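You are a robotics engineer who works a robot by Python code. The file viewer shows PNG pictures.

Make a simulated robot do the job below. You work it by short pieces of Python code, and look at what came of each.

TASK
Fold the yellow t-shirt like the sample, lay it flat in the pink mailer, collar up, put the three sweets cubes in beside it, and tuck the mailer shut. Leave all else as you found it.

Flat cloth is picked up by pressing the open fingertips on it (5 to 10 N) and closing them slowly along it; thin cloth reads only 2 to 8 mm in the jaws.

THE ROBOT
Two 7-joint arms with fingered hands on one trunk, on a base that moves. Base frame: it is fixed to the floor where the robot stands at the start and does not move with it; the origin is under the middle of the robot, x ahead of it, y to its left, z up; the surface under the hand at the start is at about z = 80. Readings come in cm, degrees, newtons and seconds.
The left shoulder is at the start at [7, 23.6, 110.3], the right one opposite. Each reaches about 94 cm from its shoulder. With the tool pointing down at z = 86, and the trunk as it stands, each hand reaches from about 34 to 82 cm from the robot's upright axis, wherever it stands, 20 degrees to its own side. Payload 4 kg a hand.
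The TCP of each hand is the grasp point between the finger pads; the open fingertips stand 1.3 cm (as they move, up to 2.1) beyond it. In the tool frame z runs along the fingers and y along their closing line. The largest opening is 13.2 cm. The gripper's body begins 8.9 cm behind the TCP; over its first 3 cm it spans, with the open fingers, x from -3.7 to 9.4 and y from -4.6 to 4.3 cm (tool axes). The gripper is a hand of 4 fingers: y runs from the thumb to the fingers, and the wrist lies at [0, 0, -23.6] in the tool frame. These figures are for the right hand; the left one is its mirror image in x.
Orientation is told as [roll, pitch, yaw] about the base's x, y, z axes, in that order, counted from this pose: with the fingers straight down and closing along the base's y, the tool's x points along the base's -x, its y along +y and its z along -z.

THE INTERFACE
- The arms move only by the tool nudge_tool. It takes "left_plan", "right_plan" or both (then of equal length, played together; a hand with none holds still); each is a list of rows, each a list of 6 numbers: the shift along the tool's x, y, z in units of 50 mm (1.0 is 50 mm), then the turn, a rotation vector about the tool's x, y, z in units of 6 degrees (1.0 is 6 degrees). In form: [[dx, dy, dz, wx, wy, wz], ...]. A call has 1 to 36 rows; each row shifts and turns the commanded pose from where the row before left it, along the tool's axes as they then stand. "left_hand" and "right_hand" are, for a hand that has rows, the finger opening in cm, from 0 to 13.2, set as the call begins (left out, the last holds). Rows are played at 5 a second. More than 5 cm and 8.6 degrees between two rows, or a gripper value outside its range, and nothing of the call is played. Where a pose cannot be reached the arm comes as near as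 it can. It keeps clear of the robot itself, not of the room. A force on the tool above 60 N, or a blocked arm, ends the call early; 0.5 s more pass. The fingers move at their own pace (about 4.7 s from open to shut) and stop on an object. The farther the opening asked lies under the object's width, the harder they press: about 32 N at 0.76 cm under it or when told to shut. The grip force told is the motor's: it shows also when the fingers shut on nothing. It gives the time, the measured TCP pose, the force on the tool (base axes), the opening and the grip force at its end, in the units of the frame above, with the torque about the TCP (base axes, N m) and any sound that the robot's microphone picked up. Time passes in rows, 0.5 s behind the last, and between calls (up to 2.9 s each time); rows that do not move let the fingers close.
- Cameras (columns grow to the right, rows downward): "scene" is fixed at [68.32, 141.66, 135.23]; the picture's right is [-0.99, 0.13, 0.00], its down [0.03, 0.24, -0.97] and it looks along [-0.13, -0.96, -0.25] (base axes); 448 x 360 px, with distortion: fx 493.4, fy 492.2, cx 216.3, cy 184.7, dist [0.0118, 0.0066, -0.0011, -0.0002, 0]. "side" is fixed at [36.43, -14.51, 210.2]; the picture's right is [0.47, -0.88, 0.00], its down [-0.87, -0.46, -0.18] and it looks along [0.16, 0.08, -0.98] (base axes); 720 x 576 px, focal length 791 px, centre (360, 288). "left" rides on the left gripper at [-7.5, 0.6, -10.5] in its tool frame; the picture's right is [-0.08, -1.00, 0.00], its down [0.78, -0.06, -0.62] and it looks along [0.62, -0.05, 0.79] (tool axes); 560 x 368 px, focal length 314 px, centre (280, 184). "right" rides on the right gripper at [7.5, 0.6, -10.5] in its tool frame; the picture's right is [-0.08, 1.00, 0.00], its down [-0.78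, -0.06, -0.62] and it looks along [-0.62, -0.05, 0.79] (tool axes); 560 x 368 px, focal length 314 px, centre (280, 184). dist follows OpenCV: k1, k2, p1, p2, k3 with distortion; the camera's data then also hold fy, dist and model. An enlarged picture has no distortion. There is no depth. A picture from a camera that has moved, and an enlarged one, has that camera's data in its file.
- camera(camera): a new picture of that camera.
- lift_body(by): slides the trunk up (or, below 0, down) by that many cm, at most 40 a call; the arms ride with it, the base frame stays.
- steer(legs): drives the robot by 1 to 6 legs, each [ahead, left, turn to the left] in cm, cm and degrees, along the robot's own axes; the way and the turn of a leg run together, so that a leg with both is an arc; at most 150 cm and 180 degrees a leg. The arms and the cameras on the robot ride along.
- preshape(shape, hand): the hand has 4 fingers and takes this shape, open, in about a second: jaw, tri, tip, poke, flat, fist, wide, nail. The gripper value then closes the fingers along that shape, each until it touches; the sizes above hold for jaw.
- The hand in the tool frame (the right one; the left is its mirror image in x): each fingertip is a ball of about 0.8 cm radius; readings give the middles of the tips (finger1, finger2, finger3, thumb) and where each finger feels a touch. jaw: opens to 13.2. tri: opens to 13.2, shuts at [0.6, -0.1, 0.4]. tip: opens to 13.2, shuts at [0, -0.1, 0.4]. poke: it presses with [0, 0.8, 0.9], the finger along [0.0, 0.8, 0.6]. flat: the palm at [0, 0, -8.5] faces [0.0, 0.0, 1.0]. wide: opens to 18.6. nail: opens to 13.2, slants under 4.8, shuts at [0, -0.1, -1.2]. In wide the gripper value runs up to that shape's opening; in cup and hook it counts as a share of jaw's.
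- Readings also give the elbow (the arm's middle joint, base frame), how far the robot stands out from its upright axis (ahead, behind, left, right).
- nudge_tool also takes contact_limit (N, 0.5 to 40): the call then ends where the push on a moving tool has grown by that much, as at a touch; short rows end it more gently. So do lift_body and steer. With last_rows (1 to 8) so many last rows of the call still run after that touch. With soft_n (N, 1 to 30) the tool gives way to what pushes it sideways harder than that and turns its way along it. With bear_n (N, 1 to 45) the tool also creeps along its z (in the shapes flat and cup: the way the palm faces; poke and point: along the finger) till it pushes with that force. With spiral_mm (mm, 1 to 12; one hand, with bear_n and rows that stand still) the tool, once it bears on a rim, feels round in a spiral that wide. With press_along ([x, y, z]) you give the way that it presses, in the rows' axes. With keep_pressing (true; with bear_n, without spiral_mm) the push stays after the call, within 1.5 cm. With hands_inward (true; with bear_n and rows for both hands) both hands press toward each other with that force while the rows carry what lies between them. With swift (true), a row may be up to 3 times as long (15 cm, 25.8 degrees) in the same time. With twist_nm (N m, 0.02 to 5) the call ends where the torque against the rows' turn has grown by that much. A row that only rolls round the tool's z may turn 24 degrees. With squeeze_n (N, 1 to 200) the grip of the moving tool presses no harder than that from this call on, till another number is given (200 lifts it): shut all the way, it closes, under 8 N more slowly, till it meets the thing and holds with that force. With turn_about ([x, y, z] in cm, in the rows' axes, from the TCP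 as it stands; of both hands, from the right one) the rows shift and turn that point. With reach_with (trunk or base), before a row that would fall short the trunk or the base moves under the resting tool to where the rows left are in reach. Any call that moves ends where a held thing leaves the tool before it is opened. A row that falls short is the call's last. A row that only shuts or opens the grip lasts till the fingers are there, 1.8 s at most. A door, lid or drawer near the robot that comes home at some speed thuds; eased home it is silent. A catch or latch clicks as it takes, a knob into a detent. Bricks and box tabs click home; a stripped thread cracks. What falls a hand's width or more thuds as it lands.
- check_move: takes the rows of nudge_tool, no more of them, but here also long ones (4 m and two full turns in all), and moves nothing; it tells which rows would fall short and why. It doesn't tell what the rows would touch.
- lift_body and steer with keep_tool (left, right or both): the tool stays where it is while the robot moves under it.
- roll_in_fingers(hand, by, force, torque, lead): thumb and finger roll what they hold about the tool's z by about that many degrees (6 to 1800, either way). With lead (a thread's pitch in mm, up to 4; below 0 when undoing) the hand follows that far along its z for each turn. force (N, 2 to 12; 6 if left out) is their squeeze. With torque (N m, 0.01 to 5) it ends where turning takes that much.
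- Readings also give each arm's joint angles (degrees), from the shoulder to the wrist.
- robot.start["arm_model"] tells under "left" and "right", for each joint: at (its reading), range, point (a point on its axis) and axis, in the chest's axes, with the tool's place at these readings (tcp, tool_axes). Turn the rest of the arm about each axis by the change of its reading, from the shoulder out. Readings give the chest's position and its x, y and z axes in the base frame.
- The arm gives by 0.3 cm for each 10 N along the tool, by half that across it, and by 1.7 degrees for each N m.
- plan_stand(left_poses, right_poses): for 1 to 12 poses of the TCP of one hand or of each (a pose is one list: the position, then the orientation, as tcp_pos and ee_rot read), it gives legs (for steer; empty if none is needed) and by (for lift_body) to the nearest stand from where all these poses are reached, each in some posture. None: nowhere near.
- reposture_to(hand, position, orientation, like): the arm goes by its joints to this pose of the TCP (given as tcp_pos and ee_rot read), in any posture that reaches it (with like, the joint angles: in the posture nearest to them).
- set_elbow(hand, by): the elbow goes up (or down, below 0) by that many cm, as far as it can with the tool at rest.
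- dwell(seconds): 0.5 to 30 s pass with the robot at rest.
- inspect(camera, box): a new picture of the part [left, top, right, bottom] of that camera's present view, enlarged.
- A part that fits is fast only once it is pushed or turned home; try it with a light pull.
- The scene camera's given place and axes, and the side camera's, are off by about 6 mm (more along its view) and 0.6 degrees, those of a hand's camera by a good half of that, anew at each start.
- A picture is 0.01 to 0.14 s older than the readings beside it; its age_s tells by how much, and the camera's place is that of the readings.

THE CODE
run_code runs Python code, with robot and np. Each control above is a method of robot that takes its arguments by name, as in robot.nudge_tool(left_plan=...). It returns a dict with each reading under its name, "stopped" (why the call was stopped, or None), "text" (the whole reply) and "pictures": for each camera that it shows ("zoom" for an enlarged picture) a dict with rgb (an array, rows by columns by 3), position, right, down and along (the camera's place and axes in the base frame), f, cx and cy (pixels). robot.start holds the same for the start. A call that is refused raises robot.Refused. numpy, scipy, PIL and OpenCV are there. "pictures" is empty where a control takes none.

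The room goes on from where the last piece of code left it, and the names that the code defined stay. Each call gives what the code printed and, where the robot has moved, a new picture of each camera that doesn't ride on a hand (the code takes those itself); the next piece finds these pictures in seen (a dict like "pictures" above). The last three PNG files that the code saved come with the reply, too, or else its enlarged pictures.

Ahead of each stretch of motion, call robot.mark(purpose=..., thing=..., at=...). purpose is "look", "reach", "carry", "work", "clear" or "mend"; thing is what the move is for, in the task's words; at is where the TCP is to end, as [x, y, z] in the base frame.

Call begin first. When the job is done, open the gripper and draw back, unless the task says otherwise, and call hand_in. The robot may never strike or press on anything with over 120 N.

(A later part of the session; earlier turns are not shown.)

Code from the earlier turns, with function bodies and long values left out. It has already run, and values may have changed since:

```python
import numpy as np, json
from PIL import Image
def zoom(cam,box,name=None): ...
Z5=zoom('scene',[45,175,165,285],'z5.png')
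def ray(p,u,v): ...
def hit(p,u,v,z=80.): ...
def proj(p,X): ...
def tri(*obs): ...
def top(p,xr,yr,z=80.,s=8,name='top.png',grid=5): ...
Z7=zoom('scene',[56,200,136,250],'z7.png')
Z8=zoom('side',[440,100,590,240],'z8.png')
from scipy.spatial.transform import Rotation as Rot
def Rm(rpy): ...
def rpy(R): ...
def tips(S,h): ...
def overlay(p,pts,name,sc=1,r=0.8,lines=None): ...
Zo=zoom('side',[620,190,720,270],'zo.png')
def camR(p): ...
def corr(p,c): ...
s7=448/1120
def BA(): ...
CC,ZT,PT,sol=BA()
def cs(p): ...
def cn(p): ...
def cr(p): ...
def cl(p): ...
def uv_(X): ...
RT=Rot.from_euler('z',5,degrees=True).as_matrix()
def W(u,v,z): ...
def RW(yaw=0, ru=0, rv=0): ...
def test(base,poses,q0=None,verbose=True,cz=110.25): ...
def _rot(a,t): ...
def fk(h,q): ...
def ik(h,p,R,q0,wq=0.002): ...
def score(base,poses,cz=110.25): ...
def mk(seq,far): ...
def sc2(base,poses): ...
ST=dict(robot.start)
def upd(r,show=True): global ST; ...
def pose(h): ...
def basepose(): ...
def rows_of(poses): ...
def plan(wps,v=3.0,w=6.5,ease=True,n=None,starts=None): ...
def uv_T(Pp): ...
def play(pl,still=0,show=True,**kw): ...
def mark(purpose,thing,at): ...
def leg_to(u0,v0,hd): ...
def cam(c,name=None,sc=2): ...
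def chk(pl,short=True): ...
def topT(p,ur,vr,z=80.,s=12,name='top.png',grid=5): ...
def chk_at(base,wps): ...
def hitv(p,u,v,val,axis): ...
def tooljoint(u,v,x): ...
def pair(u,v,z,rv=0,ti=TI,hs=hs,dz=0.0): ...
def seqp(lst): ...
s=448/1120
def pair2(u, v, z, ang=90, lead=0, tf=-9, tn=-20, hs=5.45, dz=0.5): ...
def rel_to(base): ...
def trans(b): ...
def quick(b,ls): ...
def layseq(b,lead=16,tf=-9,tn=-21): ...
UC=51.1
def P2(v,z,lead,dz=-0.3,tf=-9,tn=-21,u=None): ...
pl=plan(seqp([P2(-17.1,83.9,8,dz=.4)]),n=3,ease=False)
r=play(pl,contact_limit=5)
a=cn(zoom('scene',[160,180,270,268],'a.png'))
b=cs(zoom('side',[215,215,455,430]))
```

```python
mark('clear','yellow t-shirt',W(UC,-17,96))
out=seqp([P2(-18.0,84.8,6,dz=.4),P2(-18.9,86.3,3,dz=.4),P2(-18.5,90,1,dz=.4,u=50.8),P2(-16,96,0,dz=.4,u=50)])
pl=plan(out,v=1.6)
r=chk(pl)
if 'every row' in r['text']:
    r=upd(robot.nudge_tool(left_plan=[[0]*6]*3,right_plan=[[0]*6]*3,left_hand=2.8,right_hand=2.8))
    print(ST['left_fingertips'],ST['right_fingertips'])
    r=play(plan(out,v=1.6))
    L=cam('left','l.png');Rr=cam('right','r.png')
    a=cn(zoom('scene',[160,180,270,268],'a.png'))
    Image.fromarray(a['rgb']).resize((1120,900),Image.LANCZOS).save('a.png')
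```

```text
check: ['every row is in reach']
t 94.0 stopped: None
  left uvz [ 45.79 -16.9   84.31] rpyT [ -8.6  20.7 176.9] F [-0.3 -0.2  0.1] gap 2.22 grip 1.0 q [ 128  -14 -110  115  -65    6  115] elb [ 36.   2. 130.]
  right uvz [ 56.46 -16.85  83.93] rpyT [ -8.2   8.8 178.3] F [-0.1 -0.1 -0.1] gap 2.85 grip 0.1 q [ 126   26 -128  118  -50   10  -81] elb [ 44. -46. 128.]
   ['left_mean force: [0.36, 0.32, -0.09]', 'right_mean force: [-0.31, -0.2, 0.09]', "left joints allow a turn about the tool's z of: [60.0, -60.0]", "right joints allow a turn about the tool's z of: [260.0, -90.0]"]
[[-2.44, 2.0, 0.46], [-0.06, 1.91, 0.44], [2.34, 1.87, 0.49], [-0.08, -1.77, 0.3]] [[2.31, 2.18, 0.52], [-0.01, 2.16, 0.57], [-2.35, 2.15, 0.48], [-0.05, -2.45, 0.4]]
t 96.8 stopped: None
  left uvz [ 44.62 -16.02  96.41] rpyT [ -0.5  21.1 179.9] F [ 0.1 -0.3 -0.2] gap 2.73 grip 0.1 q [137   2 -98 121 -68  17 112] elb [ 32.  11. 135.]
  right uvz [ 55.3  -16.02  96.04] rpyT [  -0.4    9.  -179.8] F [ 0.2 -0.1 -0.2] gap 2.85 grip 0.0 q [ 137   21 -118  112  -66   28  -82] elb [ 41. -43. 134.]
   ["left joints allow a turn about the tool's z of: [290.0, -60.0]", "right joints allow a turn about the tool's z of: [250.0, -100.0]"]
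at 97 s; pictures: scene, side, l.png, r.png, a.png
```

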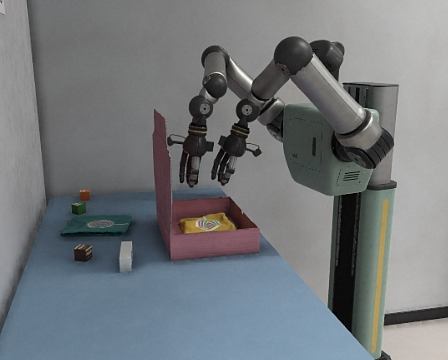

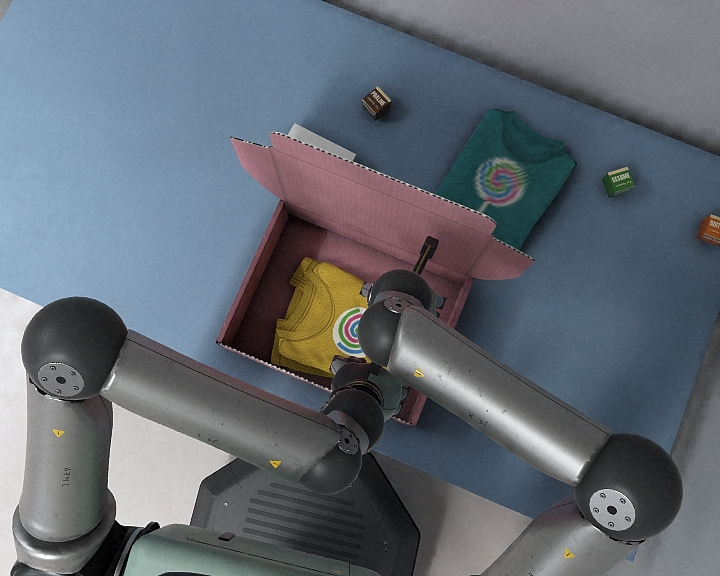

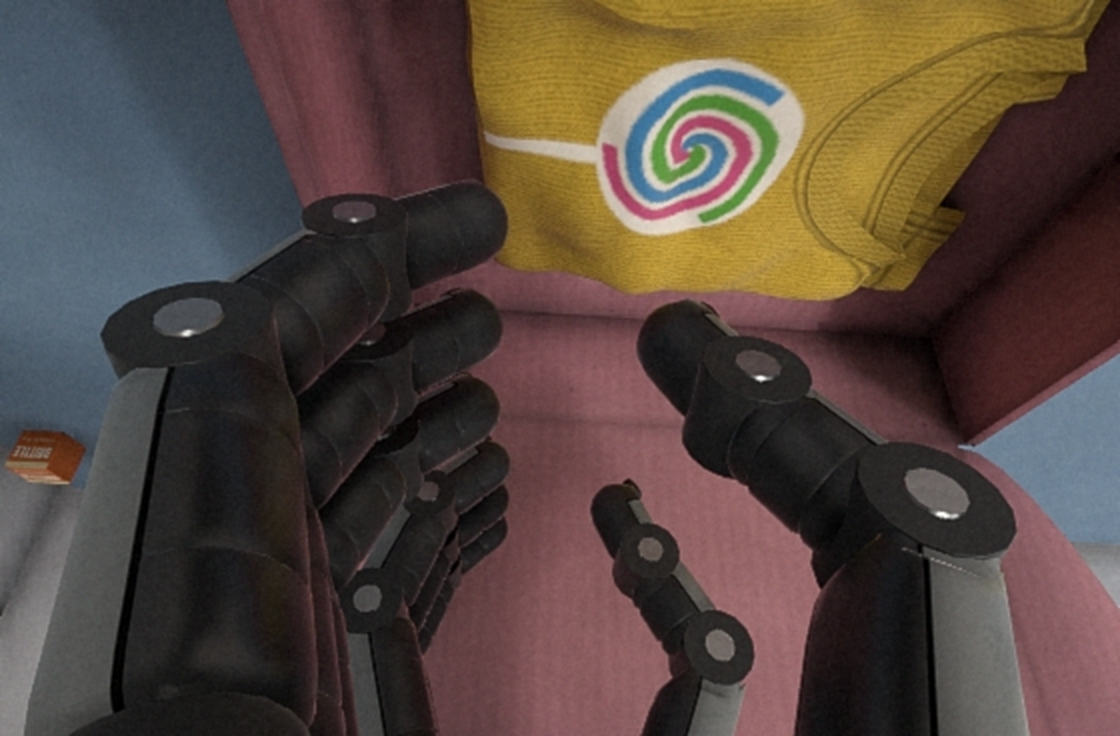

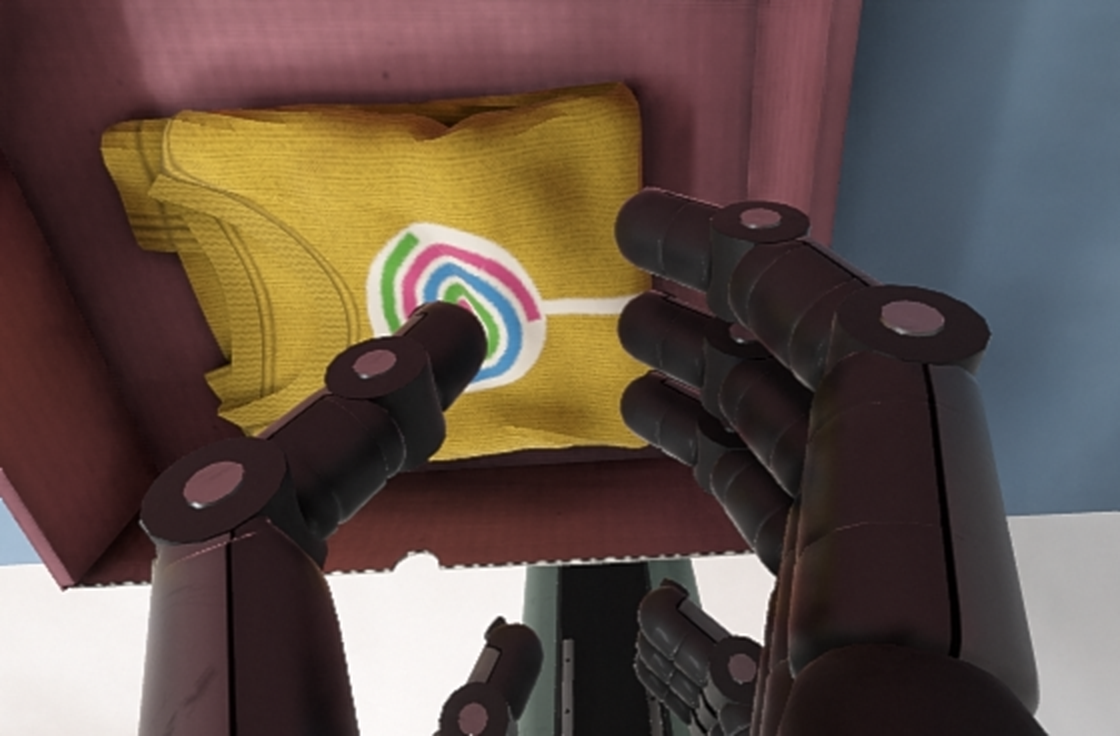

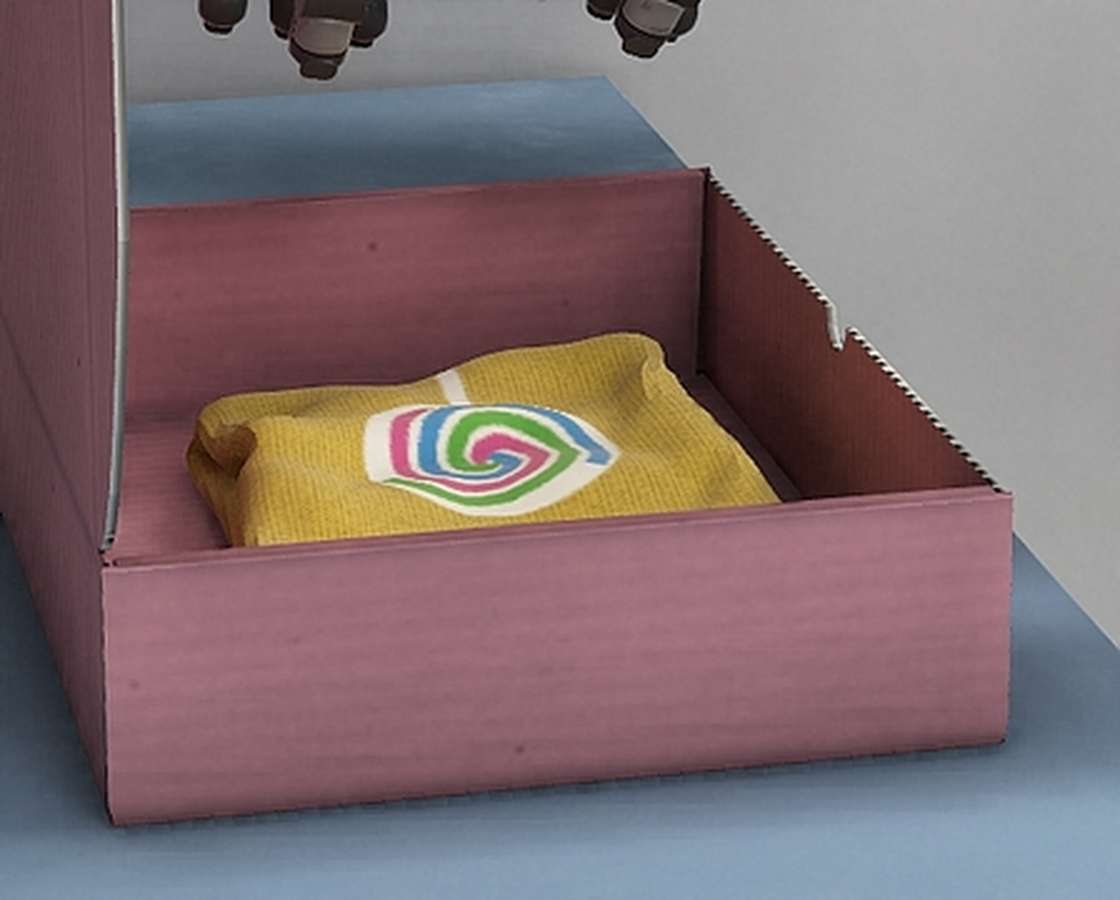

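```python
sd=cs(seen['side'])
def T3(*o):
    X,e=tri(*o); return uv_(X),e
print('lolly centre',T3((a,497*s,460*s),(L,690/2,150/2)))
print('green end',T3((a,385*s,482*s),(L,703/2,216/2),(Rr,412/2,237/2)))
print('blue end',T3((a,605*s,458*s),(L,779/2,98/2)))
print('pink end',T3((L,609/2,146/2),(Rr,533/2,319/2)))
print('stick end',T3((a,447*s,372*s),(L,485/2,139/2)))
print('collar tip far',T3((Rr,150/2,192/2),(sd,296,286)))
print('collar tip near',T3((Rr,218/2,413/2),(L,1057/2,97/2)))
print('fold far',hitv(a,195*s,440*s,-18.5,1),uv_(hit(Rr,628/2,83/2,82)))
print('fold near top',hitv(a,640*s,334*s,-18,1))
c=cr(zoom('right',[30,20,350,240],'c.png'))
Image.fromarray(c['rgb']).resize((1120,736),Image.LANCZOS).save('c.png')
print('sample top',T3((cs(Z8),300,335),(cn(Z7),625*s7,436*s7)))
```

```text
lolly centre (array([ 50.4 , -10.68,  82.82]), [0.09, 0.09])
green end (array([53.99, -9.42, 82.83]), [0.14, 0.21, 0.22])
blue end (array([47.43, -8.31, 83.43]), [0.03, 0.03])
pink end (array([ 50.11, -14.18,  83.42]), [0.14, 0.14])
stick end (array([ 50.38, -18.83,  83.1 ]), [0.11, 0.11])
collar tip far (array([54.89,  2.42, 79.16]), [1.04, 1.04])
collar tip near (array([46.34,  0.95, 83.68]), [0.12, 0.12])
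fold far [ 58.74 -18.5   81.45] [ 58.99 -18.67  82.  ]
fold near top [ 43.99 -18.    84.12]
sample top (array([ 83.97, -23.27,  81.53]), [0.03, 0.03])
at 97 s; pictures: c.png
```

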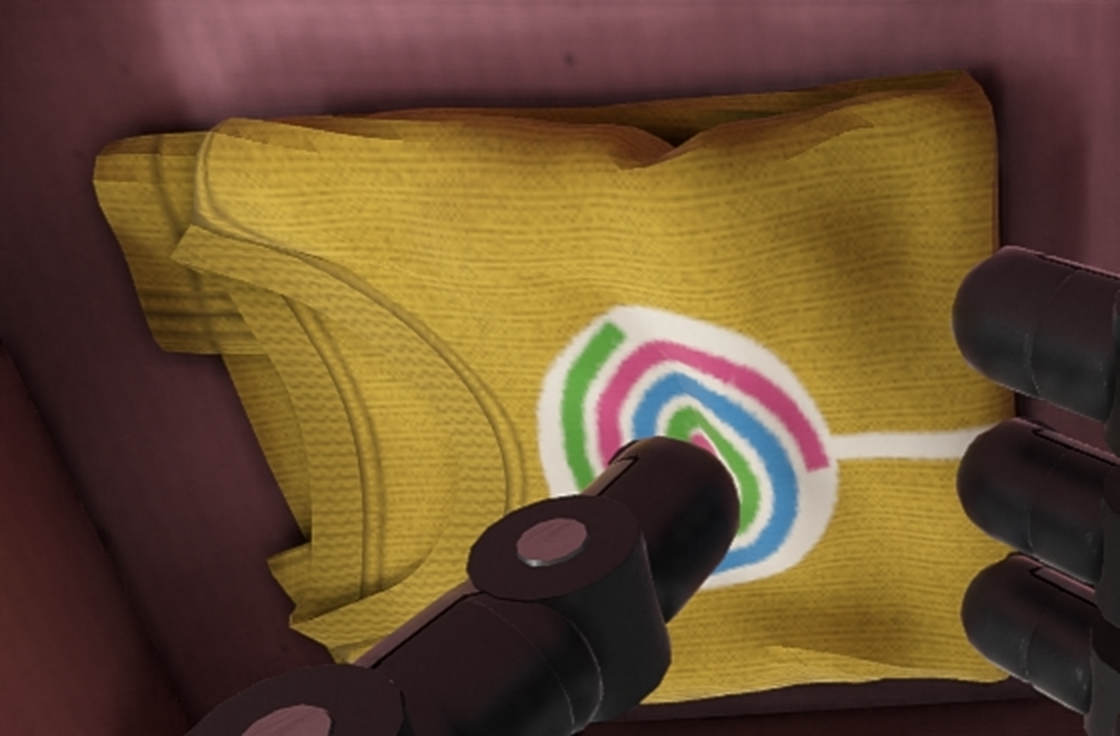

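```python
o1=uv_(hit(cs(Zo),657,175,83.58));o2=uv_(hit(cs(Zo),615,311,83.58));o3=uv_(hit(cs(Zo),551,350,80.03));o4=uv_(hit(cs(Zo),690,401,80.03))
print(o1,o2,o3,o4)
e=(o1-o2)[:2];ao=np.degrees(np.arctan2(e[1],e[0]));e2=(o4-o3)[:2];print(ao,np.degrees(np.arctan2(e2[1],e2[0]))+90,np.linalg.norm(e),np.linalg.norm(e2))
e/=np.linalg.norm(e);CO=(o1[:2]+o2[:2])/2+1.76*np.array([e[1],-e[0]])
CG=np.mean([uv_(PT[k])[:2] for k in('g1','g2','g3','g4')],0);CP=np.mean([uv_(PT[k])[:2] for k in('p1','p2','p3','p4')],0)
print(CO,CG,CP)
# chest front
sc=cn(seen['scene']); print([hitv(sc,*q,-2,1).round(0) for q in[(283,112),(284,150),(292,182),(330,195)]],basepose())
def RA(az,lean,flip=False,side=0):
    # fingers lean toward azimuth az (table frame); flip: yaw 180
    return RT@Rot.from_euler('z',az,degrees=True).as_matrix()@RT.T@RW(180 if flip else 0,side,-lean)
# obstacle point clouds in table frame
def lidpts(phi=90,wing=0,tuck=0):
    pts=[];c,s_=np.cos(np.radians(phi)),np.sin(np.radians(phi))
    es=np.array([-c,0,s_]);en=np.array([-s_,0,-c]);H=np.array([65.1,0,87.6])
    for t in np.arange(0,25,1.):
        for v in np.arange(-23.9,7.6,1.): pts.append(H+t*es+[0,v,0])
        wmax=6.3*min(1,np.sqrt(t/12.)) if t<22 else 6.3*(25-t)/3
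        for w in np.arange(0,wmax+.01,.9):
            for v0,sg in((7.5,1),(-23.9,-1)): pts.append(H+t*es+[0,v0+sg*w*np.cos(np.radians(wing)),0]+w*np.sin(np.radians(wing))*en)
    for t in np.arange(0,7.3,.9):
        for v in np.arange(-23.5,7.2,1.): pts.append(H+24.9*es+t*(np.cos(np.radians(tuck))*es+np.sin(np.radians(tuck))*en)+[0,v,0])
    return np.array(pts)
LID=lidpts()
def segd(Pt,a,b):
    d=b-a;t=np.clip((Pt-a)@d/(d@d+1e-9),0,1);return np.linalg.norm(Pt-a-t[:,None]*d,axis=1).min()
def handcaps(h,p,R,gap=5):
    m=1 if h=='right' else -1; g=gap/2+.8
    yj=3.95+0.25*min(gap,4.2)+0.08*max(gap-4.2,0); yd=g+max(0,1.5-0.085*gap-0.006*gap*gap)
    C=[]
    for x in(-2.3,0,2.3): C+=[([x,g,.5],[x,yd,-1.8],.9),([x,yd,-1.8],[x,yj,-4.7],1.05),([x,yj,-4.7],[x,2.7,-9.3],1.05)]
    C+=[([0,-g-.15,.4],[0,-yd,-1.8],.95),([0,-yd,-1.8],[0,-yj-.4,-4.7],1.1),([0,-yj-.4,-4.7],[0,-3,-9.3],1.1)]
    C+=[([0,0,-12],[0,0,-14],4.4),([0,0,-14],[0,0,-19],3.4),([4*m,.6,-11.3],[7.6*m,.6,-11.1],1.9),([-4*m,0,-13.5],[-4.6*m,0,-13.5],1.9)]
    return [((p+R@np.array(a))@RT,(p+R@np.array(b))@RT,r) for a,b,r in C]
def clear(h,p,R,pts,obst,gap=5):
    arm=min(segd(obst,pts[3],pts[4])-4.8,segd(obst,pts[3],pts[3])-7,segd(obst,pts[4],pts[5])-5,segd(obst,pts[1],pts[3])-5.8)
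    hand=min(segd(obst,a,b)-r for a,b,r in handcaps(h,p,R,gap))
    return round(float(arm),1),round(float(hand),1)
def sim(base,pl,q0=None,obst=None,cz=110.25,gap=5,verbose=True):
    o=test(base,pl,q0=q0 or {h:ST[h+'_joint angles'] for h in pl},verbose=False,cz=cz)
    for h in pl:
        cc=[clear(h,p,R,x[3],LID if obst is None else obst,gap) for (p,R),x in zip(pl[h],o[h])]
        if verbose: print(h,'maxerr %.1f'%max(x[1]+x[2]/3 for x in o[h]),'arm clr',min(c[0] for c in cc),'hand clr',min(c[1] for c in cc),'end q',o[h][-1][0].round(0),'elb',o[h][-1][3][3].round(0))
    return o
S1=(20,-2,0)
for lean in(25,35):
  wl=[(W(66,28,97),RA(0,20,True)),(W(80,21,95),RA(-15,lean,True)),(W(86.5,4,88),RA(-26,lean,True)),(W(*CP,82.6),RA(-26,lean,True))]
  wr=[(W(62,-46,97),RA(0,20,True)),(W(78,-49,94),RA(25,lean,True)),(W(89,-44,87),RA(40,lean,True)),(W(*CG,82.6),RA(40,lean,True))]
  o=sim(S1,plan({'left':wl[1:],'right':wr[1:]},starts={'left':wl[0],'right':wr[0]}))
  o=sim(S1,{'right':[(W(*CO,82.6),RA(ao,lean,True))]})
```

```text
[ 91.71 -57.66  83.58] [ 88.24 -57.8   83.58] [ 88.21 -57.82  80.03] [ 88.32 -61.25  80.03]
2.278503874975868 1.8550819369539795 3.479031083715879 3.4277665622240905
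[ 90.04 -59.49] [ 91.61 -41.81] [88.56  1.64]
[array([ 30.,  -2., 119.]), array([ 29.,  -2., 108.]), array([26., -2., 98.]), array([13., -2., 93.])] (np.float64(4.6), np.float64(-16.0), 10.0)
left maxerr 0.0 arm clr 2.0 hand clr 6.0 end q [ 107.   16. -117.   82.  -51.    2.   43.] elb [ 60.  29. 119.]
right maxerr 5.3 arm clr 12.0 hand clr 10.3 end q [ 116.   41. -146.   68.  -29.   33. -171.] elb [ 52. -47. 120.]
right maxerr 0.0 arm clr 19.1 hand clr 30.7 end q [ 114.   49. -146.   57.  -37.   28. -161.] elb [ 49. -51. 118.]
left maxerr 0.0 arm clr 0.6 hand clr 5.4 end q [ 105.   23. -117.   92.  -44.  -11.   43.] elb [ 59.  32. 118.]
right maxerr 5.5 arm clr 12.4 hand clr 10.3 end q [ 115.   48. -146.   71.  -18.   32. -171.] elb [ 50. -50. 118.]
right maxerr 0.0 arm clr 21.9 hand clr 29.5 end q [ 118.   58. -146.   69.  -28.   17. -160.] elb [ 45. -54. 117.]
at 97 s; pictures: none, as the robot has not moved
```

```python
LE=30
def gp(C,az,z=82.75,back=0.0,off=0.7):
    d=np.array([np.cos(np.radians(az)),np.sin(np.radians(az))]); c=np.array(C)-off*d
    R=RA(az,LE,True); return (W(*c,z)-back*R[:,2],R)
for S1,cz in [((20,-2,0),110.25),((20,2,0),110.25),((20,-2,0),125.25),((20,-6,0),125.25),((22,-8,0),130.25),((16,0,0),125.25)]:
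  print(S1,cz)
  wl=[(W(66,28,97),RA(0,22,True)),(W(80,20,95),RA(-15,LE,True)),gp(CP,-26,back=6),gp(CP,-26)]
  wr=[(W(62,-46,97),RA(0,20,True)),(W(78,-47,94),RA(-25,LE,True)),gp(CG,-50,back=6),gp(CG,-50)]
  o=sim(S1,plan({'left':wl[1:],'right':wr[1:]},starts={'left':wl[0],'right':wr[0]}),cz=cz)
  o=sim(S1,{'right':[gp(CO,2)]},cz=cz)
  o=sim(S1,{'left':[gp((61.9,-1),0,83.1)],'right':[gp((61.9,-15.6),0,83.1)]},cz=cz)
```

```text
(20, -2, 0) 110.25
left maxerr 0.0 arm clr 1.2 hand clr 4.6 end q [ 106.   21. -116.   89.  -48.   -5.   44.] elb [ 59.  31. 119.]
right maxerr 5.0 arm clr 3.2 hand clr 9.6 end q [ 113.   27. -139.   72.  -62.    1.  -85.] elb [ 57. -39. 121.]
right maxerr 0.0 arm clr 21.1 hand clr 29.7 end q [ 118.   55. -146.   65.  -34.   20. -160.] elb [ 47. -53. 118.]
left maxerr 0.0 arm clr 8.6 hand clr 2.3 end q [ 125.   -2. -115.  133.  -68.  -14.  132.] elb [ 56.  17. 129.]
right maxerr 1.9 arm clr 7.0 hand clr 1.0 end q [ 110.   27. -108.  143.  -83.  -21.  -64.] elb [ 57. -39. 121.]
(20, 2, 0) 110.25
left maxerr 0.0 arm clr 1.4 hand clr 4.6 end q [ 107.   14. -117.   86.  -47.   -4.   48.] elb [ 60.  32. 119.]
right maxerr 7.0 arm clr 2.4 hand clr 9.6 end q [ 113.   31. -138.   71.  -61.   -0.  -91.] elb [ 56. -37. 120.]
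right maxerr 0.0 arm clr 18.6 hand clr 29.7 end q [ 114.   55. -146.   57.  -32.   27. -164.] elb [ 47. -49. 117.]
left maxerr 0.0 arm clr 9.2 hand clr 2.3 end q [ 125.   -8. -114.  128.  -67.  -10.  132.] elb [ 55.  18. 129.]
right maxerr 3.3 arm clr 7.5 hand clr 1.0 end q [ 108.   39. -107.  143.  -83.  -20.  -75.] elb [ 54. -41. 118.]
(20, -2, 0) 125.25
left maxerr 0.0 arm clr 2.6 hand clr 4.6 end q [  92.   17. -124.   80.  -34.  -12.   38.] elb [ 61.  29. 125.]
right maxerr 0.0 arm clr 5.5 hand clr 9.6 end q [  89.   28. -123.   60.  -58.  -14.  -94.] elb [ 58. -40. 123.]
right maxerr 0.0 arm clr 20.8 hand clr 29.7 end q [  95.   50. -146.   55.  -14.   19. -153.] elb [ 50. -51. 125.]
left maxerr 0.0 arm clr 5.4 hand clr 2.3 end q [ 104.  -11. -132.  121.  -63.  -33.  131.] elb [ 60.  12. 131.]
right maxerr 0.0 arm clr 3.8 hand clr 1.0 end q [ 102.   13. -139.  133.  -58.  -48.  -66.] elb [ 61. -31. 130.]
(20, -6, 0) 125.25
left maxerr 0.0 arm clr 2.6 hand clr 4.6 end q [  91.   23. -122.   83.  -34.  -12.   34.] elb [ 60.  29. 124.]
right maxerr 0.0 arm clr 6.2 hand clr 9.6 end q [  90.   24. -125.   61.  -60.  -13.  -88.] elb [ 60. -41. 124.]
right maxerr 0.0 arm clr 22.9 hand clr 29.7 end q [  98.   50. -146.   63.  -16.   13. -151.] elb [ 50. -55. 126.]
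left maxerr 0.0 arm clr 4.5 hand clr 2.3 end q [ 103.   -5. -134.  126.  -63.  -38.  128.] elb [ 61.  12. 131.]
right maxerr 0.0 arm clr 3.9 hand clr 1.0 end q [ 102.    4. -137.  130.  -62.  -44.  -57.] elb [ 61. -30. 131.]
(22, -8, 0) 130.25
left maxerr 0.0 arm clr 2.6 hand clr 4.6 end q [  86.   25. -123.   83.  -29.  -16.   29.] elb [ 61.  28. 126.]
right maxerr 0.0 arm clr 6.4 hand clr 9.6 end q [  85.   22. -126.   61.  -57.  -17.  -85.] elb [ 62. -42. 126.]
right maxerr 0.0 arm clr 24.1 hand clr 29.7 end q [  93.   49. -146.   65.  -11.    8. -149.] elb [ 53. -57. 129.]
left maxerr 0.0 arm clr 2.7 hand clr 2.3 end q [  95.   -5. -140.  124.  -63.  -46.  128.] elb [ 63.  11. 131.]
right maxerr 0.0 arm clr 2.4 hand clr 1.0 end q [  94.   -3. -139.  124.  -63.  -47.  -53.] elb [ 63. -28. 130.]
(16, 0, 0) 125.25
left maxerr 0.0 arm clr 1.5 hand clr 4.6 end q [  92.    9. -127.   68.  -32.   -4.   39.] elb [ 57.  27. 125.]
right maxerr 0.0 arm clr 2.5 hand clr 9.6 end q [  86.   22. -125.   42.  -55.   -6. -102.] elb [ 56. -34. 121.]
right maxerr 0.0 arm clr 16.5 hand clr 29.7 end q [  85.   41. -146.   32.   -8.   32. -147.] elb [ 50. -45. 120.]
left maxerr 0.0 arm clr 7.8 hand clr 2.3 end q [ 104.  -10. -132.  114.  -59.  -30.  121.] elb [ 56.  15. 131.]
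right maxerr 0.0 arm clr 7.1 hand clr 1.0 end q [ 104.   21. -141.  129.  -48.  -45.  -83.] elb [ 55. -34. 131.]
at 97 s; pictures: none, as the robot has not moved
```

```python
S1=(20,-4,0); f=trans(S1)
tl=f(W(66,27,94),RA(-5,22,True)); tr=f(W(64,-46,94),RA(-10,22,True))
pl=plan({'left':[tl],'right':[tr]},v=4)
r=chk(pl); o=sim(basepose(),pl)
if 'every row' in r['text']:
    mark('reach','sweets cubes',W(*CP,82.8))
    r=play(pl,left_hand=6.5,right_hand=6.5)
    b=cs(zoom('side',[205,190,485,440])); topT(b,(36,68),(-28,12),z=82.5,s=22,name='top.png',grid=2)
    r=upd(robot.lift_body(by=15),False);print(r['stopped'])
    r=upd(robot.steer(legs=[leg_to(*S1)]));print(basepose(),ST['chest position'])
```

```text
check: ['right hand would fall short: row 11, 12 (row 11: joint 1, 3, 5 at its end (1 is at the shoulder); short by 0.7 cm and 0.0 degrees; another posture of the arm reaches the last pose; with reach_with the robot looks for a place from which the rows are in reach)']
left maxerr 0.0 arm clr 24.0 hand clr 17.1 end q [ 141.   68. -121.  134.  -79.    6.   59.] elb [ 12.  41. 121.]
right maxerr 1.2 arm clr 8.5 hand clr 2.1 end q [ 165.   76. -146.  129.  -83.    4. -123.] elb [ 26. -70. 119.]
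at 97 s; pictures: scene, side
```

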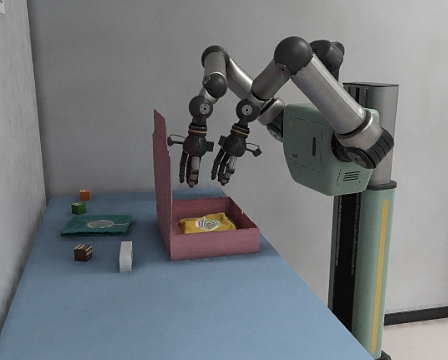

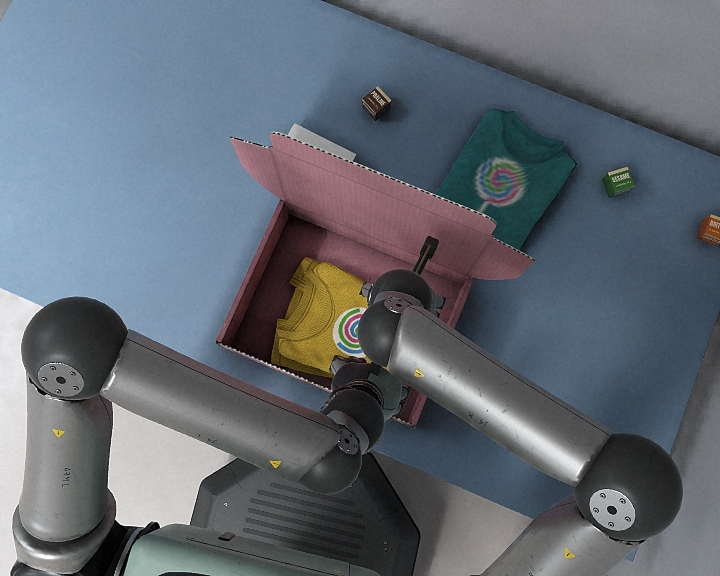

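```python
tl=f(W(68,27,91),RA(-5,20,True)); tr=f(W(72,-47,90),RA(-15,20,True))
pl=plan({'left':[(W(45.5,10,94),RA(2,20,True)),tl],'right':[(W(55.8,-37,94),RA(-3,14,True)),tr]},v=4)
r=chk(pl); o=sim(basepose(),pl,gap=6.5)
if 'every row' in r['text']:
    mark('reach','sweets cubes',W(*CP,82.8))
    r=play(pl,left_hand=6.5,right_hand=6.5)
    b=cs(zoom('side',[205,190,485,440])); topT(b,(36,68),(-28,12),z=82.5,s=22,name='top.png',grid=2)
    r=upd(robot.lift_body(by=15),False);print(r['stopped'])
    r=upd(robot.steer(legs=[leg_to(*S1)]));print(basepose(),ST['chest position'])
```

```text
check: ['every row is in reach']
left maxerr 0.0 arm clr 22.8 hand clr 15.8 end q [ 136.   65. -124.  130.  -74.    3.   57.] elb [ 15.  41. 121.]
right maxerr 0.0 arm clr 8.5 hand clr 2.1 end q [ 147.   66. -144.  115.  -71.    2. -123.] elb [ 31. -67. 122.]
t 99.2 stopped: stopped in row 11 (right hand): the arm was blocked (forearm on something outside); the commanded pose is now the measured one
  left uvz [45.48 12.26 93.53] rpyT [   0.5   20.2 -177.6] F [-0.2 -0.1  0. ] gap 6.47 grip 0.0 q [ 137   50 -116  138  -72    8   78] elb [ 20.  36. 127.]
  right uvz [ 56.2  -38.74  93.83] rpyT [  0.1  14.9 177. ] F [ 0.2  0.2 -0.1] gap 6.4 grip 0.1 q [ 150   55 -136  128  -74   13 -103] elb [ 33. -62. 128.]
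   ["left joints allow a turn about the tool's z of: [250.0, -90.0]", "right joints allow a turn about the tool's z of: [270.0, -70.0]", 'the right forearm leant on something, up to 26 N', 'stops so far: 1', 'stopped in row 11 (right hand): the arm was blocked (forearm on something outside); the commanded pose is now the measured one']
the arm was blocked (no touch is felt); the commanded pose is now the measured one
t 105.9 stopped: None
  left uvz [65.19 16.44 94.53] rpyT [  0.4  20.1 172.3] F [-0.5  0.4  0.2] gap 6.47 grip 0.0 q [ 138   50 -116  138  -71    8   78] elb [ 45.  45. 128.]
  right uvz [ 67.03 -35.66  94.67] rpyT [  0.1  14.9 166.9] F [-0.1 -0.1 -0.1] gap 6.47 grip 0.0 q [ 150   55 -136  128  -74   14 -103] elb [ 40. -55. 128.]
   ['left_touch: [-, -, [2.87, 4.1, 1.34], -]', 'the right forearm leant on something, up to 5 N', 'stops so far: 2']
(np.float64(20.1), np.float64(-3.3), -0.2) [20.57, -2.03, 110.99]
at 106 s; pictures: scene, side, top.png
```

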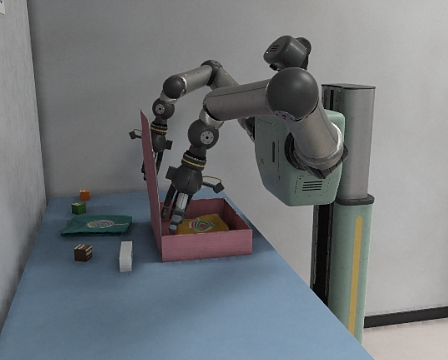

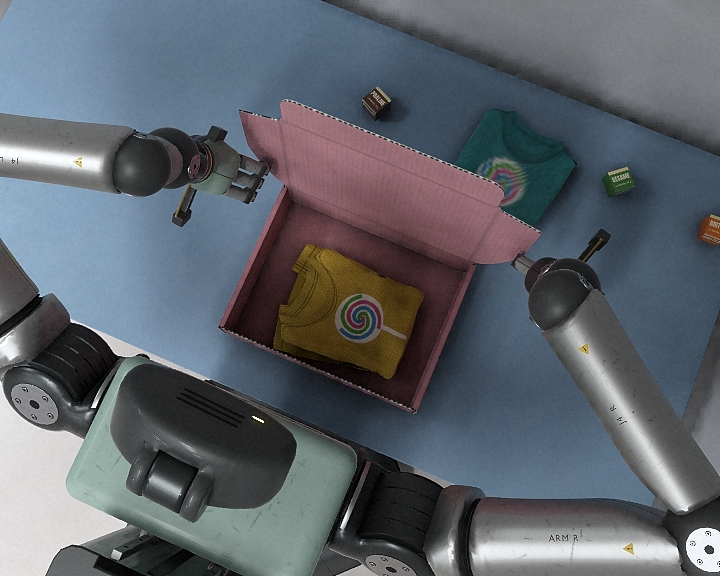

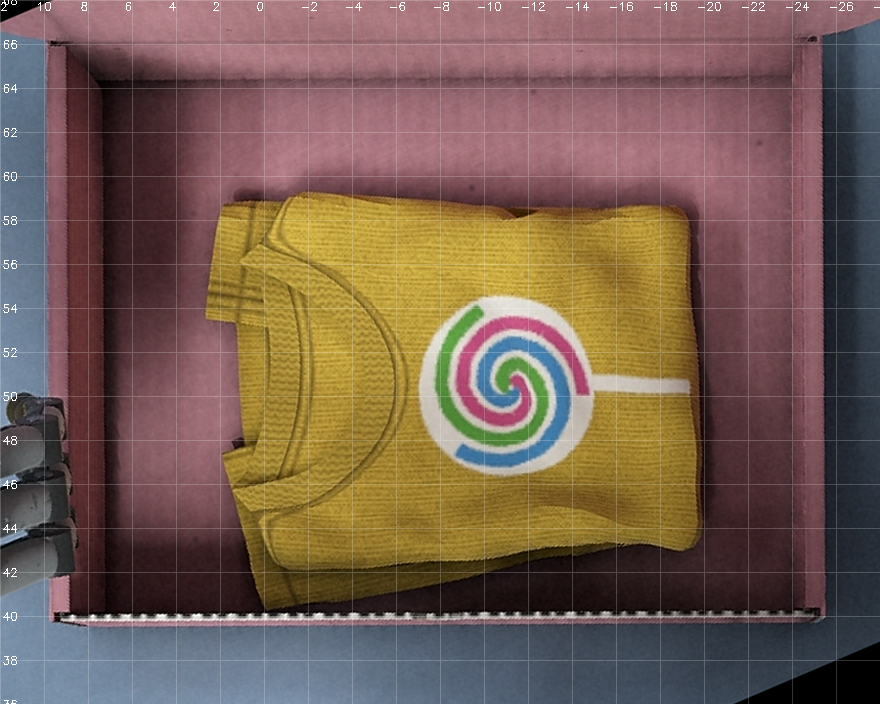

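```python
sd=cs(seen['side'])
for q in[(541,524),(513,575),(536,521)]:
    print('baseboard',[uv_(hit(sd,*q,z)).round(1) for z in(0,8)])
a=zoom('side',[480,400,720,576],'a.png')
Y1=cs(zoom('side',[200,80,560,430])); Image.fromarray(Y1['rgb']).resize((1440,1152),Image.LANCZOS).save('b.png')
Y2=cn(zoom('scene',[90,100,290,275])); Image.fromarray(Y2['rgb']).resize((1120,900),Image.LANCZOS).save('c.png')
print(ST['text'])
```

```text
baseboard [array([ 33. , -69.7,   0. ]), array([ 33.1, -67.7,   8. ])]
baseboard [array([ 18.5, -67.5,   0. ]), array([ 19.1, -65.6,   8. ])]
baseboard [array([ 33.2, -68.2,   0. ]), array([ 33.3, -66.3,   8. ])]
t: 105.9
left_tcp_pos: [63.51, 22.06, 94.53]
left_ee_rot: [0.4, 20.1, 177.3]
left_contact_force: [-0.5, 0.4, 0.2]
left_torque: [-0.03, -0.01, -0.02]
left_finger_gap: 6.47
left_finger_force: 0.0
left_shape: jaw
left_fingertips: [[-2.26, 3.98, 0.62], [-0.06, 4.05, 0.49], [2.23, 4.04, 0.51], [-0.01, -4.18, 0.41]]
left_touch: [-, -, [2.87, 4.1, 1.34], -]
left_joint angles: [137.5, 50.1, -116.0, 138.1, -71.2, 8.5, 78.4]
left_elbow: [40.48, 48.3, 128.09]
right_tcp_pos: [69.88, -29.68, 94.67]
right_ee_rot: [0.1, 14.9, 171.9]
right_contact_force: [-0.1, -0.1, -0.1]
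right_torque: [0.01, -0.01, 0.01]
right_finger_gap: 6.47
right_finger_force: 0.0
right_shape: jaw
right_fingertips: [[2.29, 3.96, 0.44], [0.04, 3.98, 0.43], [-2.3, 3.97, 0.49], [0.02, -4.19, 0.38]]
right_joint angles: [149.8, 55.4, -135.5, 128.1, -73.6, 13.5, -102.8]
right_elbow: [44.3, -50.98, 128.49]
the right forearm leant on something, up to 5 N
trunk travel left (down, up): [-59.0, 35.0]
robot x, y, heading: [20.26, -1.51, 4.8]
stands out: [53.0, 29.0, 56.0, 59.0]
chest position: [20.57, -2.03, 110.99]
chest axes: [[0.9963, 0.0855, -0.003], [-0.0855, 0.9963, 0.0003], [0.003, 0.0, 1.0]]
stops so far: 2
at 106 s; pictures: a.png, b.png, c.png
```

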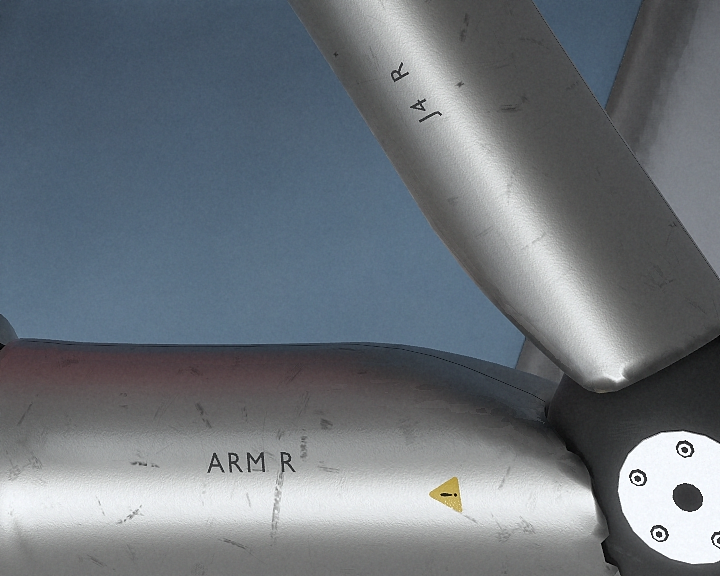

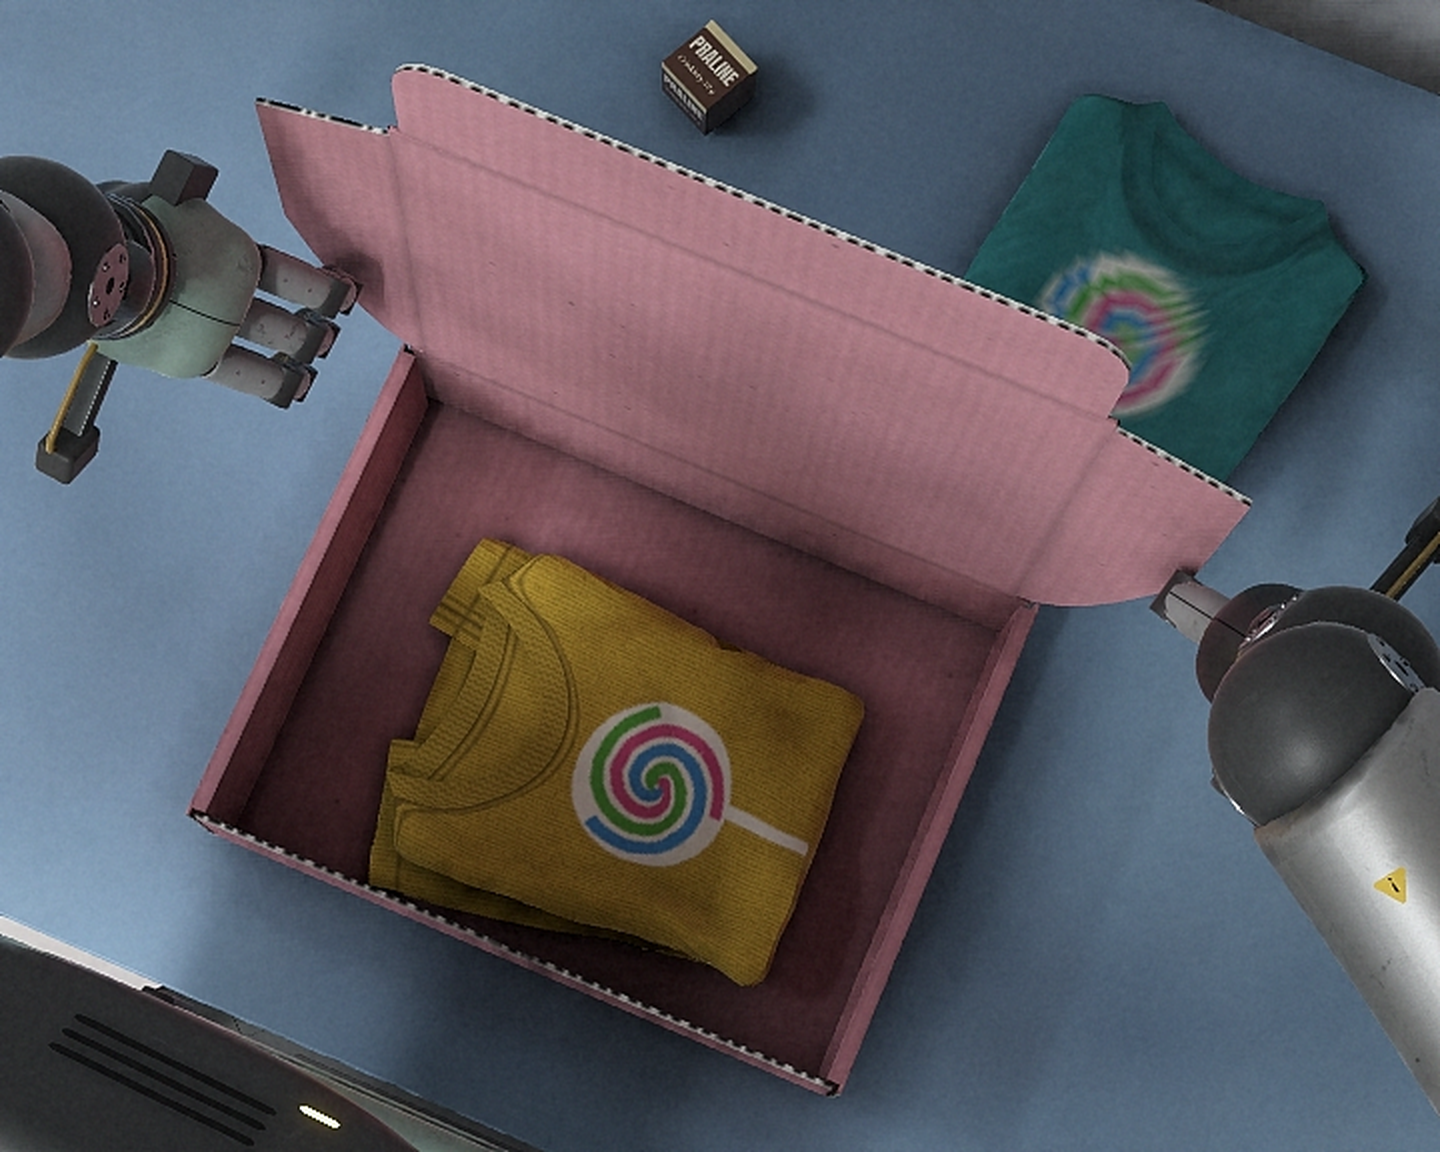

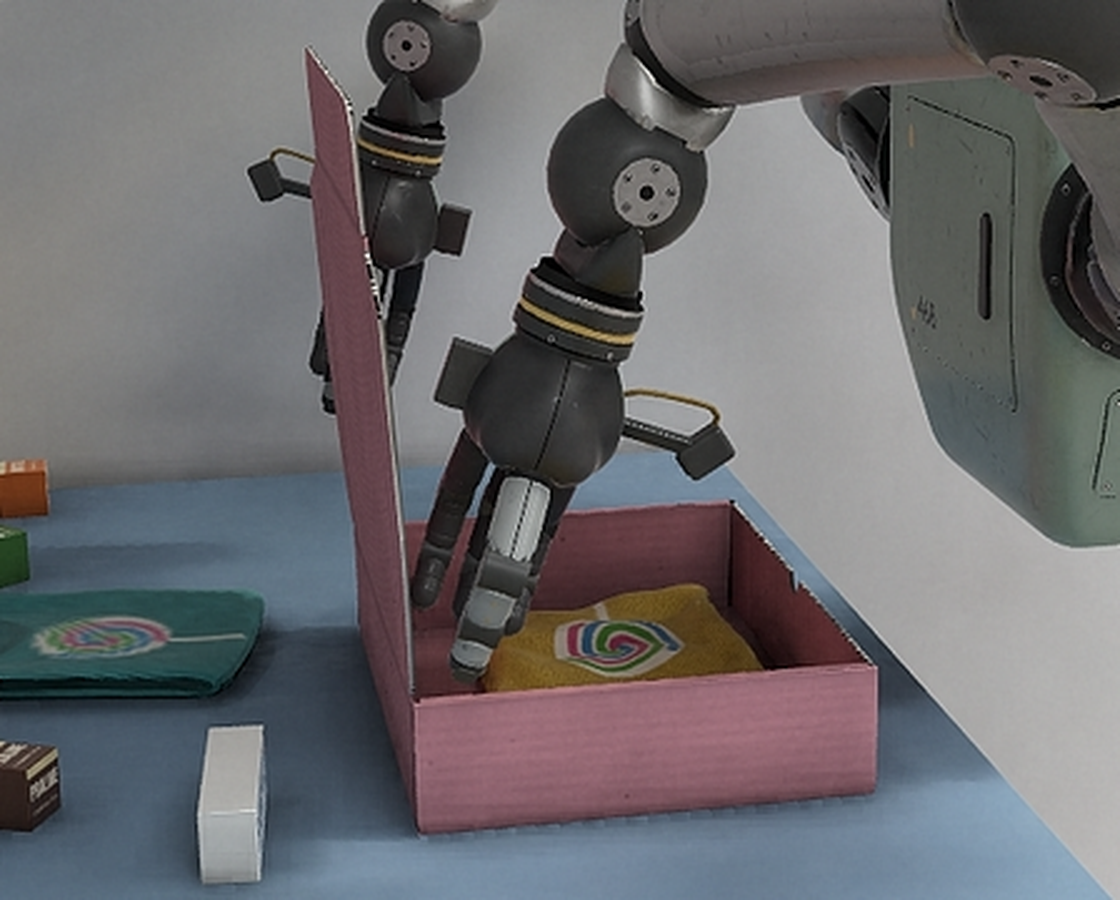

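```python
def boxpose(p,pix,sc=2):
    Q=np.array([uv_(hit(p,q[0]/sc,q[1]/sc,87.62)) for q in pix])[:,:2]   # FL,FR,BL,BR
    M=np.array([[39.72,8.72],[39.72,-25.08],[65.11,8.72],[65.11,-25.08]])
    a,b=M-M.mean(0),Q-Q.mean(0); ang=np.arctan2((a[:,0]*b[:,1]-a[:,1]*b[:,0]).sum(),(a*b).sum())
    Rz=np.array([[np.cos(ang),-np.sin(ang)],[np.sin(ang),np.cos(ang)]])
    print('corners',Q.round(2).tolist(),'resid',np.abs(a@Rz.T-b).max().round(2))
    return np.array([*(Q.mean(0)-M.mean(0)),np.degrees(ang)])
BX=boxpose(Y1,[(192,812),(836,1096),(404,345),(1039,605)]);print('box shift',BX)
BC=np.array([52.415,-8.18,0])
def bx(Pn):  # original box coords -> present table coords
    return (np.asarray(Pn,float)-BC)@Rot.from_euler('z',BX[2],degrees=True).as_matrix().T+BC+[BX[0],BX[1],0]
print('lidL',T3((Y1,391/2,128/2),(Y2,366*s,238*s)),'wingL',T3((Y1,257/2,100/2),(Y2,383*s,318*s)),'wingR',T3((Y1,1250/2,503/2),(Y2,311*s,188*s)))
print('sign',uv_(hit(Y2,202*s,882*s,80)),'was',uv_(hit(cn(Z5),272,316,80)))
LID=bx(lidpts(96))
def sim(base,pl,q0=None,obst=None,cz=None,gap=5,verbose=True):
    cz=cz or ST['chest position'][2]
    o=test(base,pl,q0=q0 or {h:ST[h+'_joint angles'] for h in pl},verbose=False,cz=cz)
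    for h in pl:
        cc=[clear(h,p,R,x[3],LID if obst is None else obst,gap) for (p,R),x in zip(pl[h],o[h])]
        if verbose: print(h,'maxerr %.1f'%max(x[1]+x[2]/3 for x in o[h]),'arm clr',min(c[0] for c in cc),'hand clr',min(c[1] for c in cc[1:] or cc),'min elbow v %.0f'%min(x[3][3][1] for x in o[h]),'end q',o[h][-1][0].round(0),'elb',o[h][-1][3][3].round(0))
    return o
class Halt(Exception): pass
def must(r):
    if r.get('stopped') or 'leant' in r['text']: raise Halt(r.get('stopped') or 'leant')
    return r
def inreach(pl):
    r=chk(pl)
    if 'every row' not in r['text']: raise Halt('reach')
b=basepose()
pl=plan({'left':[(W(63.5,21,94.5),RA(-7,20,True)),(W(66,29,93),RA(-8,22,True))],'right':[(W(67,-38.5,94),RA(-14,16,True)),(W(74,-43,91),RA(-20,20,True))]},v=3)
chk(pl);o=sim(b,pl,gap=6.5)
```

```text
corners [[42.11, 9.01], [41.77, -24.42], [67.34, 9.19], [67.42, -24.53]] resid 0.23
box shift [ 2.24  0.49 -0.11]
lidL (array([ 69.  ,   8.01, 112.28]), [0.03, 0.03]) wingL (array([ 68.89,  14.36, 109.46]), [0.04, 0.04]) wingR (array([ 69.11, -29.67, 108.93]), [0.04, 0.04])
sign [78.99 12.64 80.  ] was [79.01 12.45 80.  ]
check: ['every row is in reach']
left maxerr 0.0 arm clr 9.9 hand clr 0.9 min elbow v 45 end q [ 140.   72. -123.  134.  -78.    4.   52.] elb [ 37.  53. 120.]
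right maxerr 0.0 arm clr 6.6 hand clr 0.6 min elbow v -56 end q [ 142.   57. -141.  114.  -68.    3. -112.] elb [ 41. -55. 126.]
at 106 s; pictures: scene, side
```

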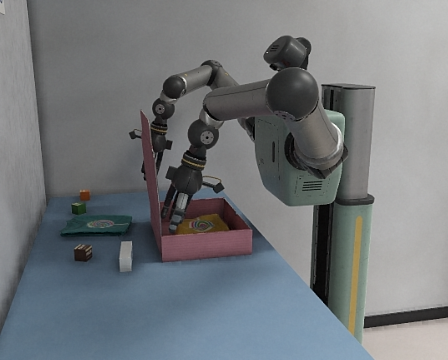

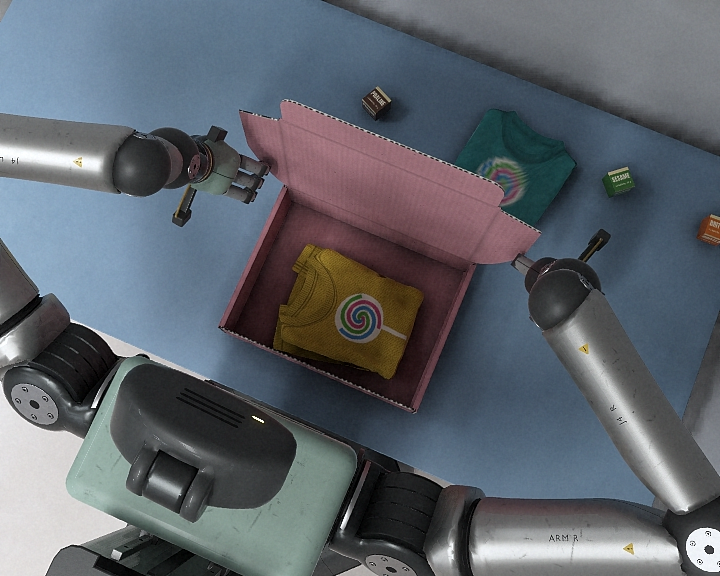

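```python
mark('mend','pink mailer',W(66,27,94))
pl=plan({'left':[(W(63.8,20.5,94.5),RA(-7,20,True)),(W(66,27,94),RA(-8,20,True))],'right':[(W(66.8,-38,94.3),RA(-14,16,True)),(W(72,-41.5,93),RA(-20,18,True))]},v=2.5)
inreach(pl)
r=must(play(pl))
Y2=cn(zoom('scene',[90,100,290,275],'c.png'))
```

```text
check: ['every row is in reach']
t 108.5 stopped: None
  left uvz [65.96 26.9  93.96] rpyT [  0.   20.1 171.9] F [-0.2 -0.2  0. ] gap 6.47 grip 0.2 q [ 140   69 -120  134  -79    7   56] elb [ 38.  51. 122.]
  right uvz [ 71.97 -41.54  93.01] rpyT [  0.2  18.1 160.1] F [ 0.2 -0.2 -0.1] gap 6.47 grip 0.1 q [ 143   59 -135  118  -75    6 -108] elb [ 41. -56. 126.]
   ["left joints allow a turn about the tool's z of: [230.0, -110.0]", "right joints allow a turn about the tool's z of: [280.0, -60.0]", 'stops so far: 2']
at 109 s; pictures: scene, side, c.png
```

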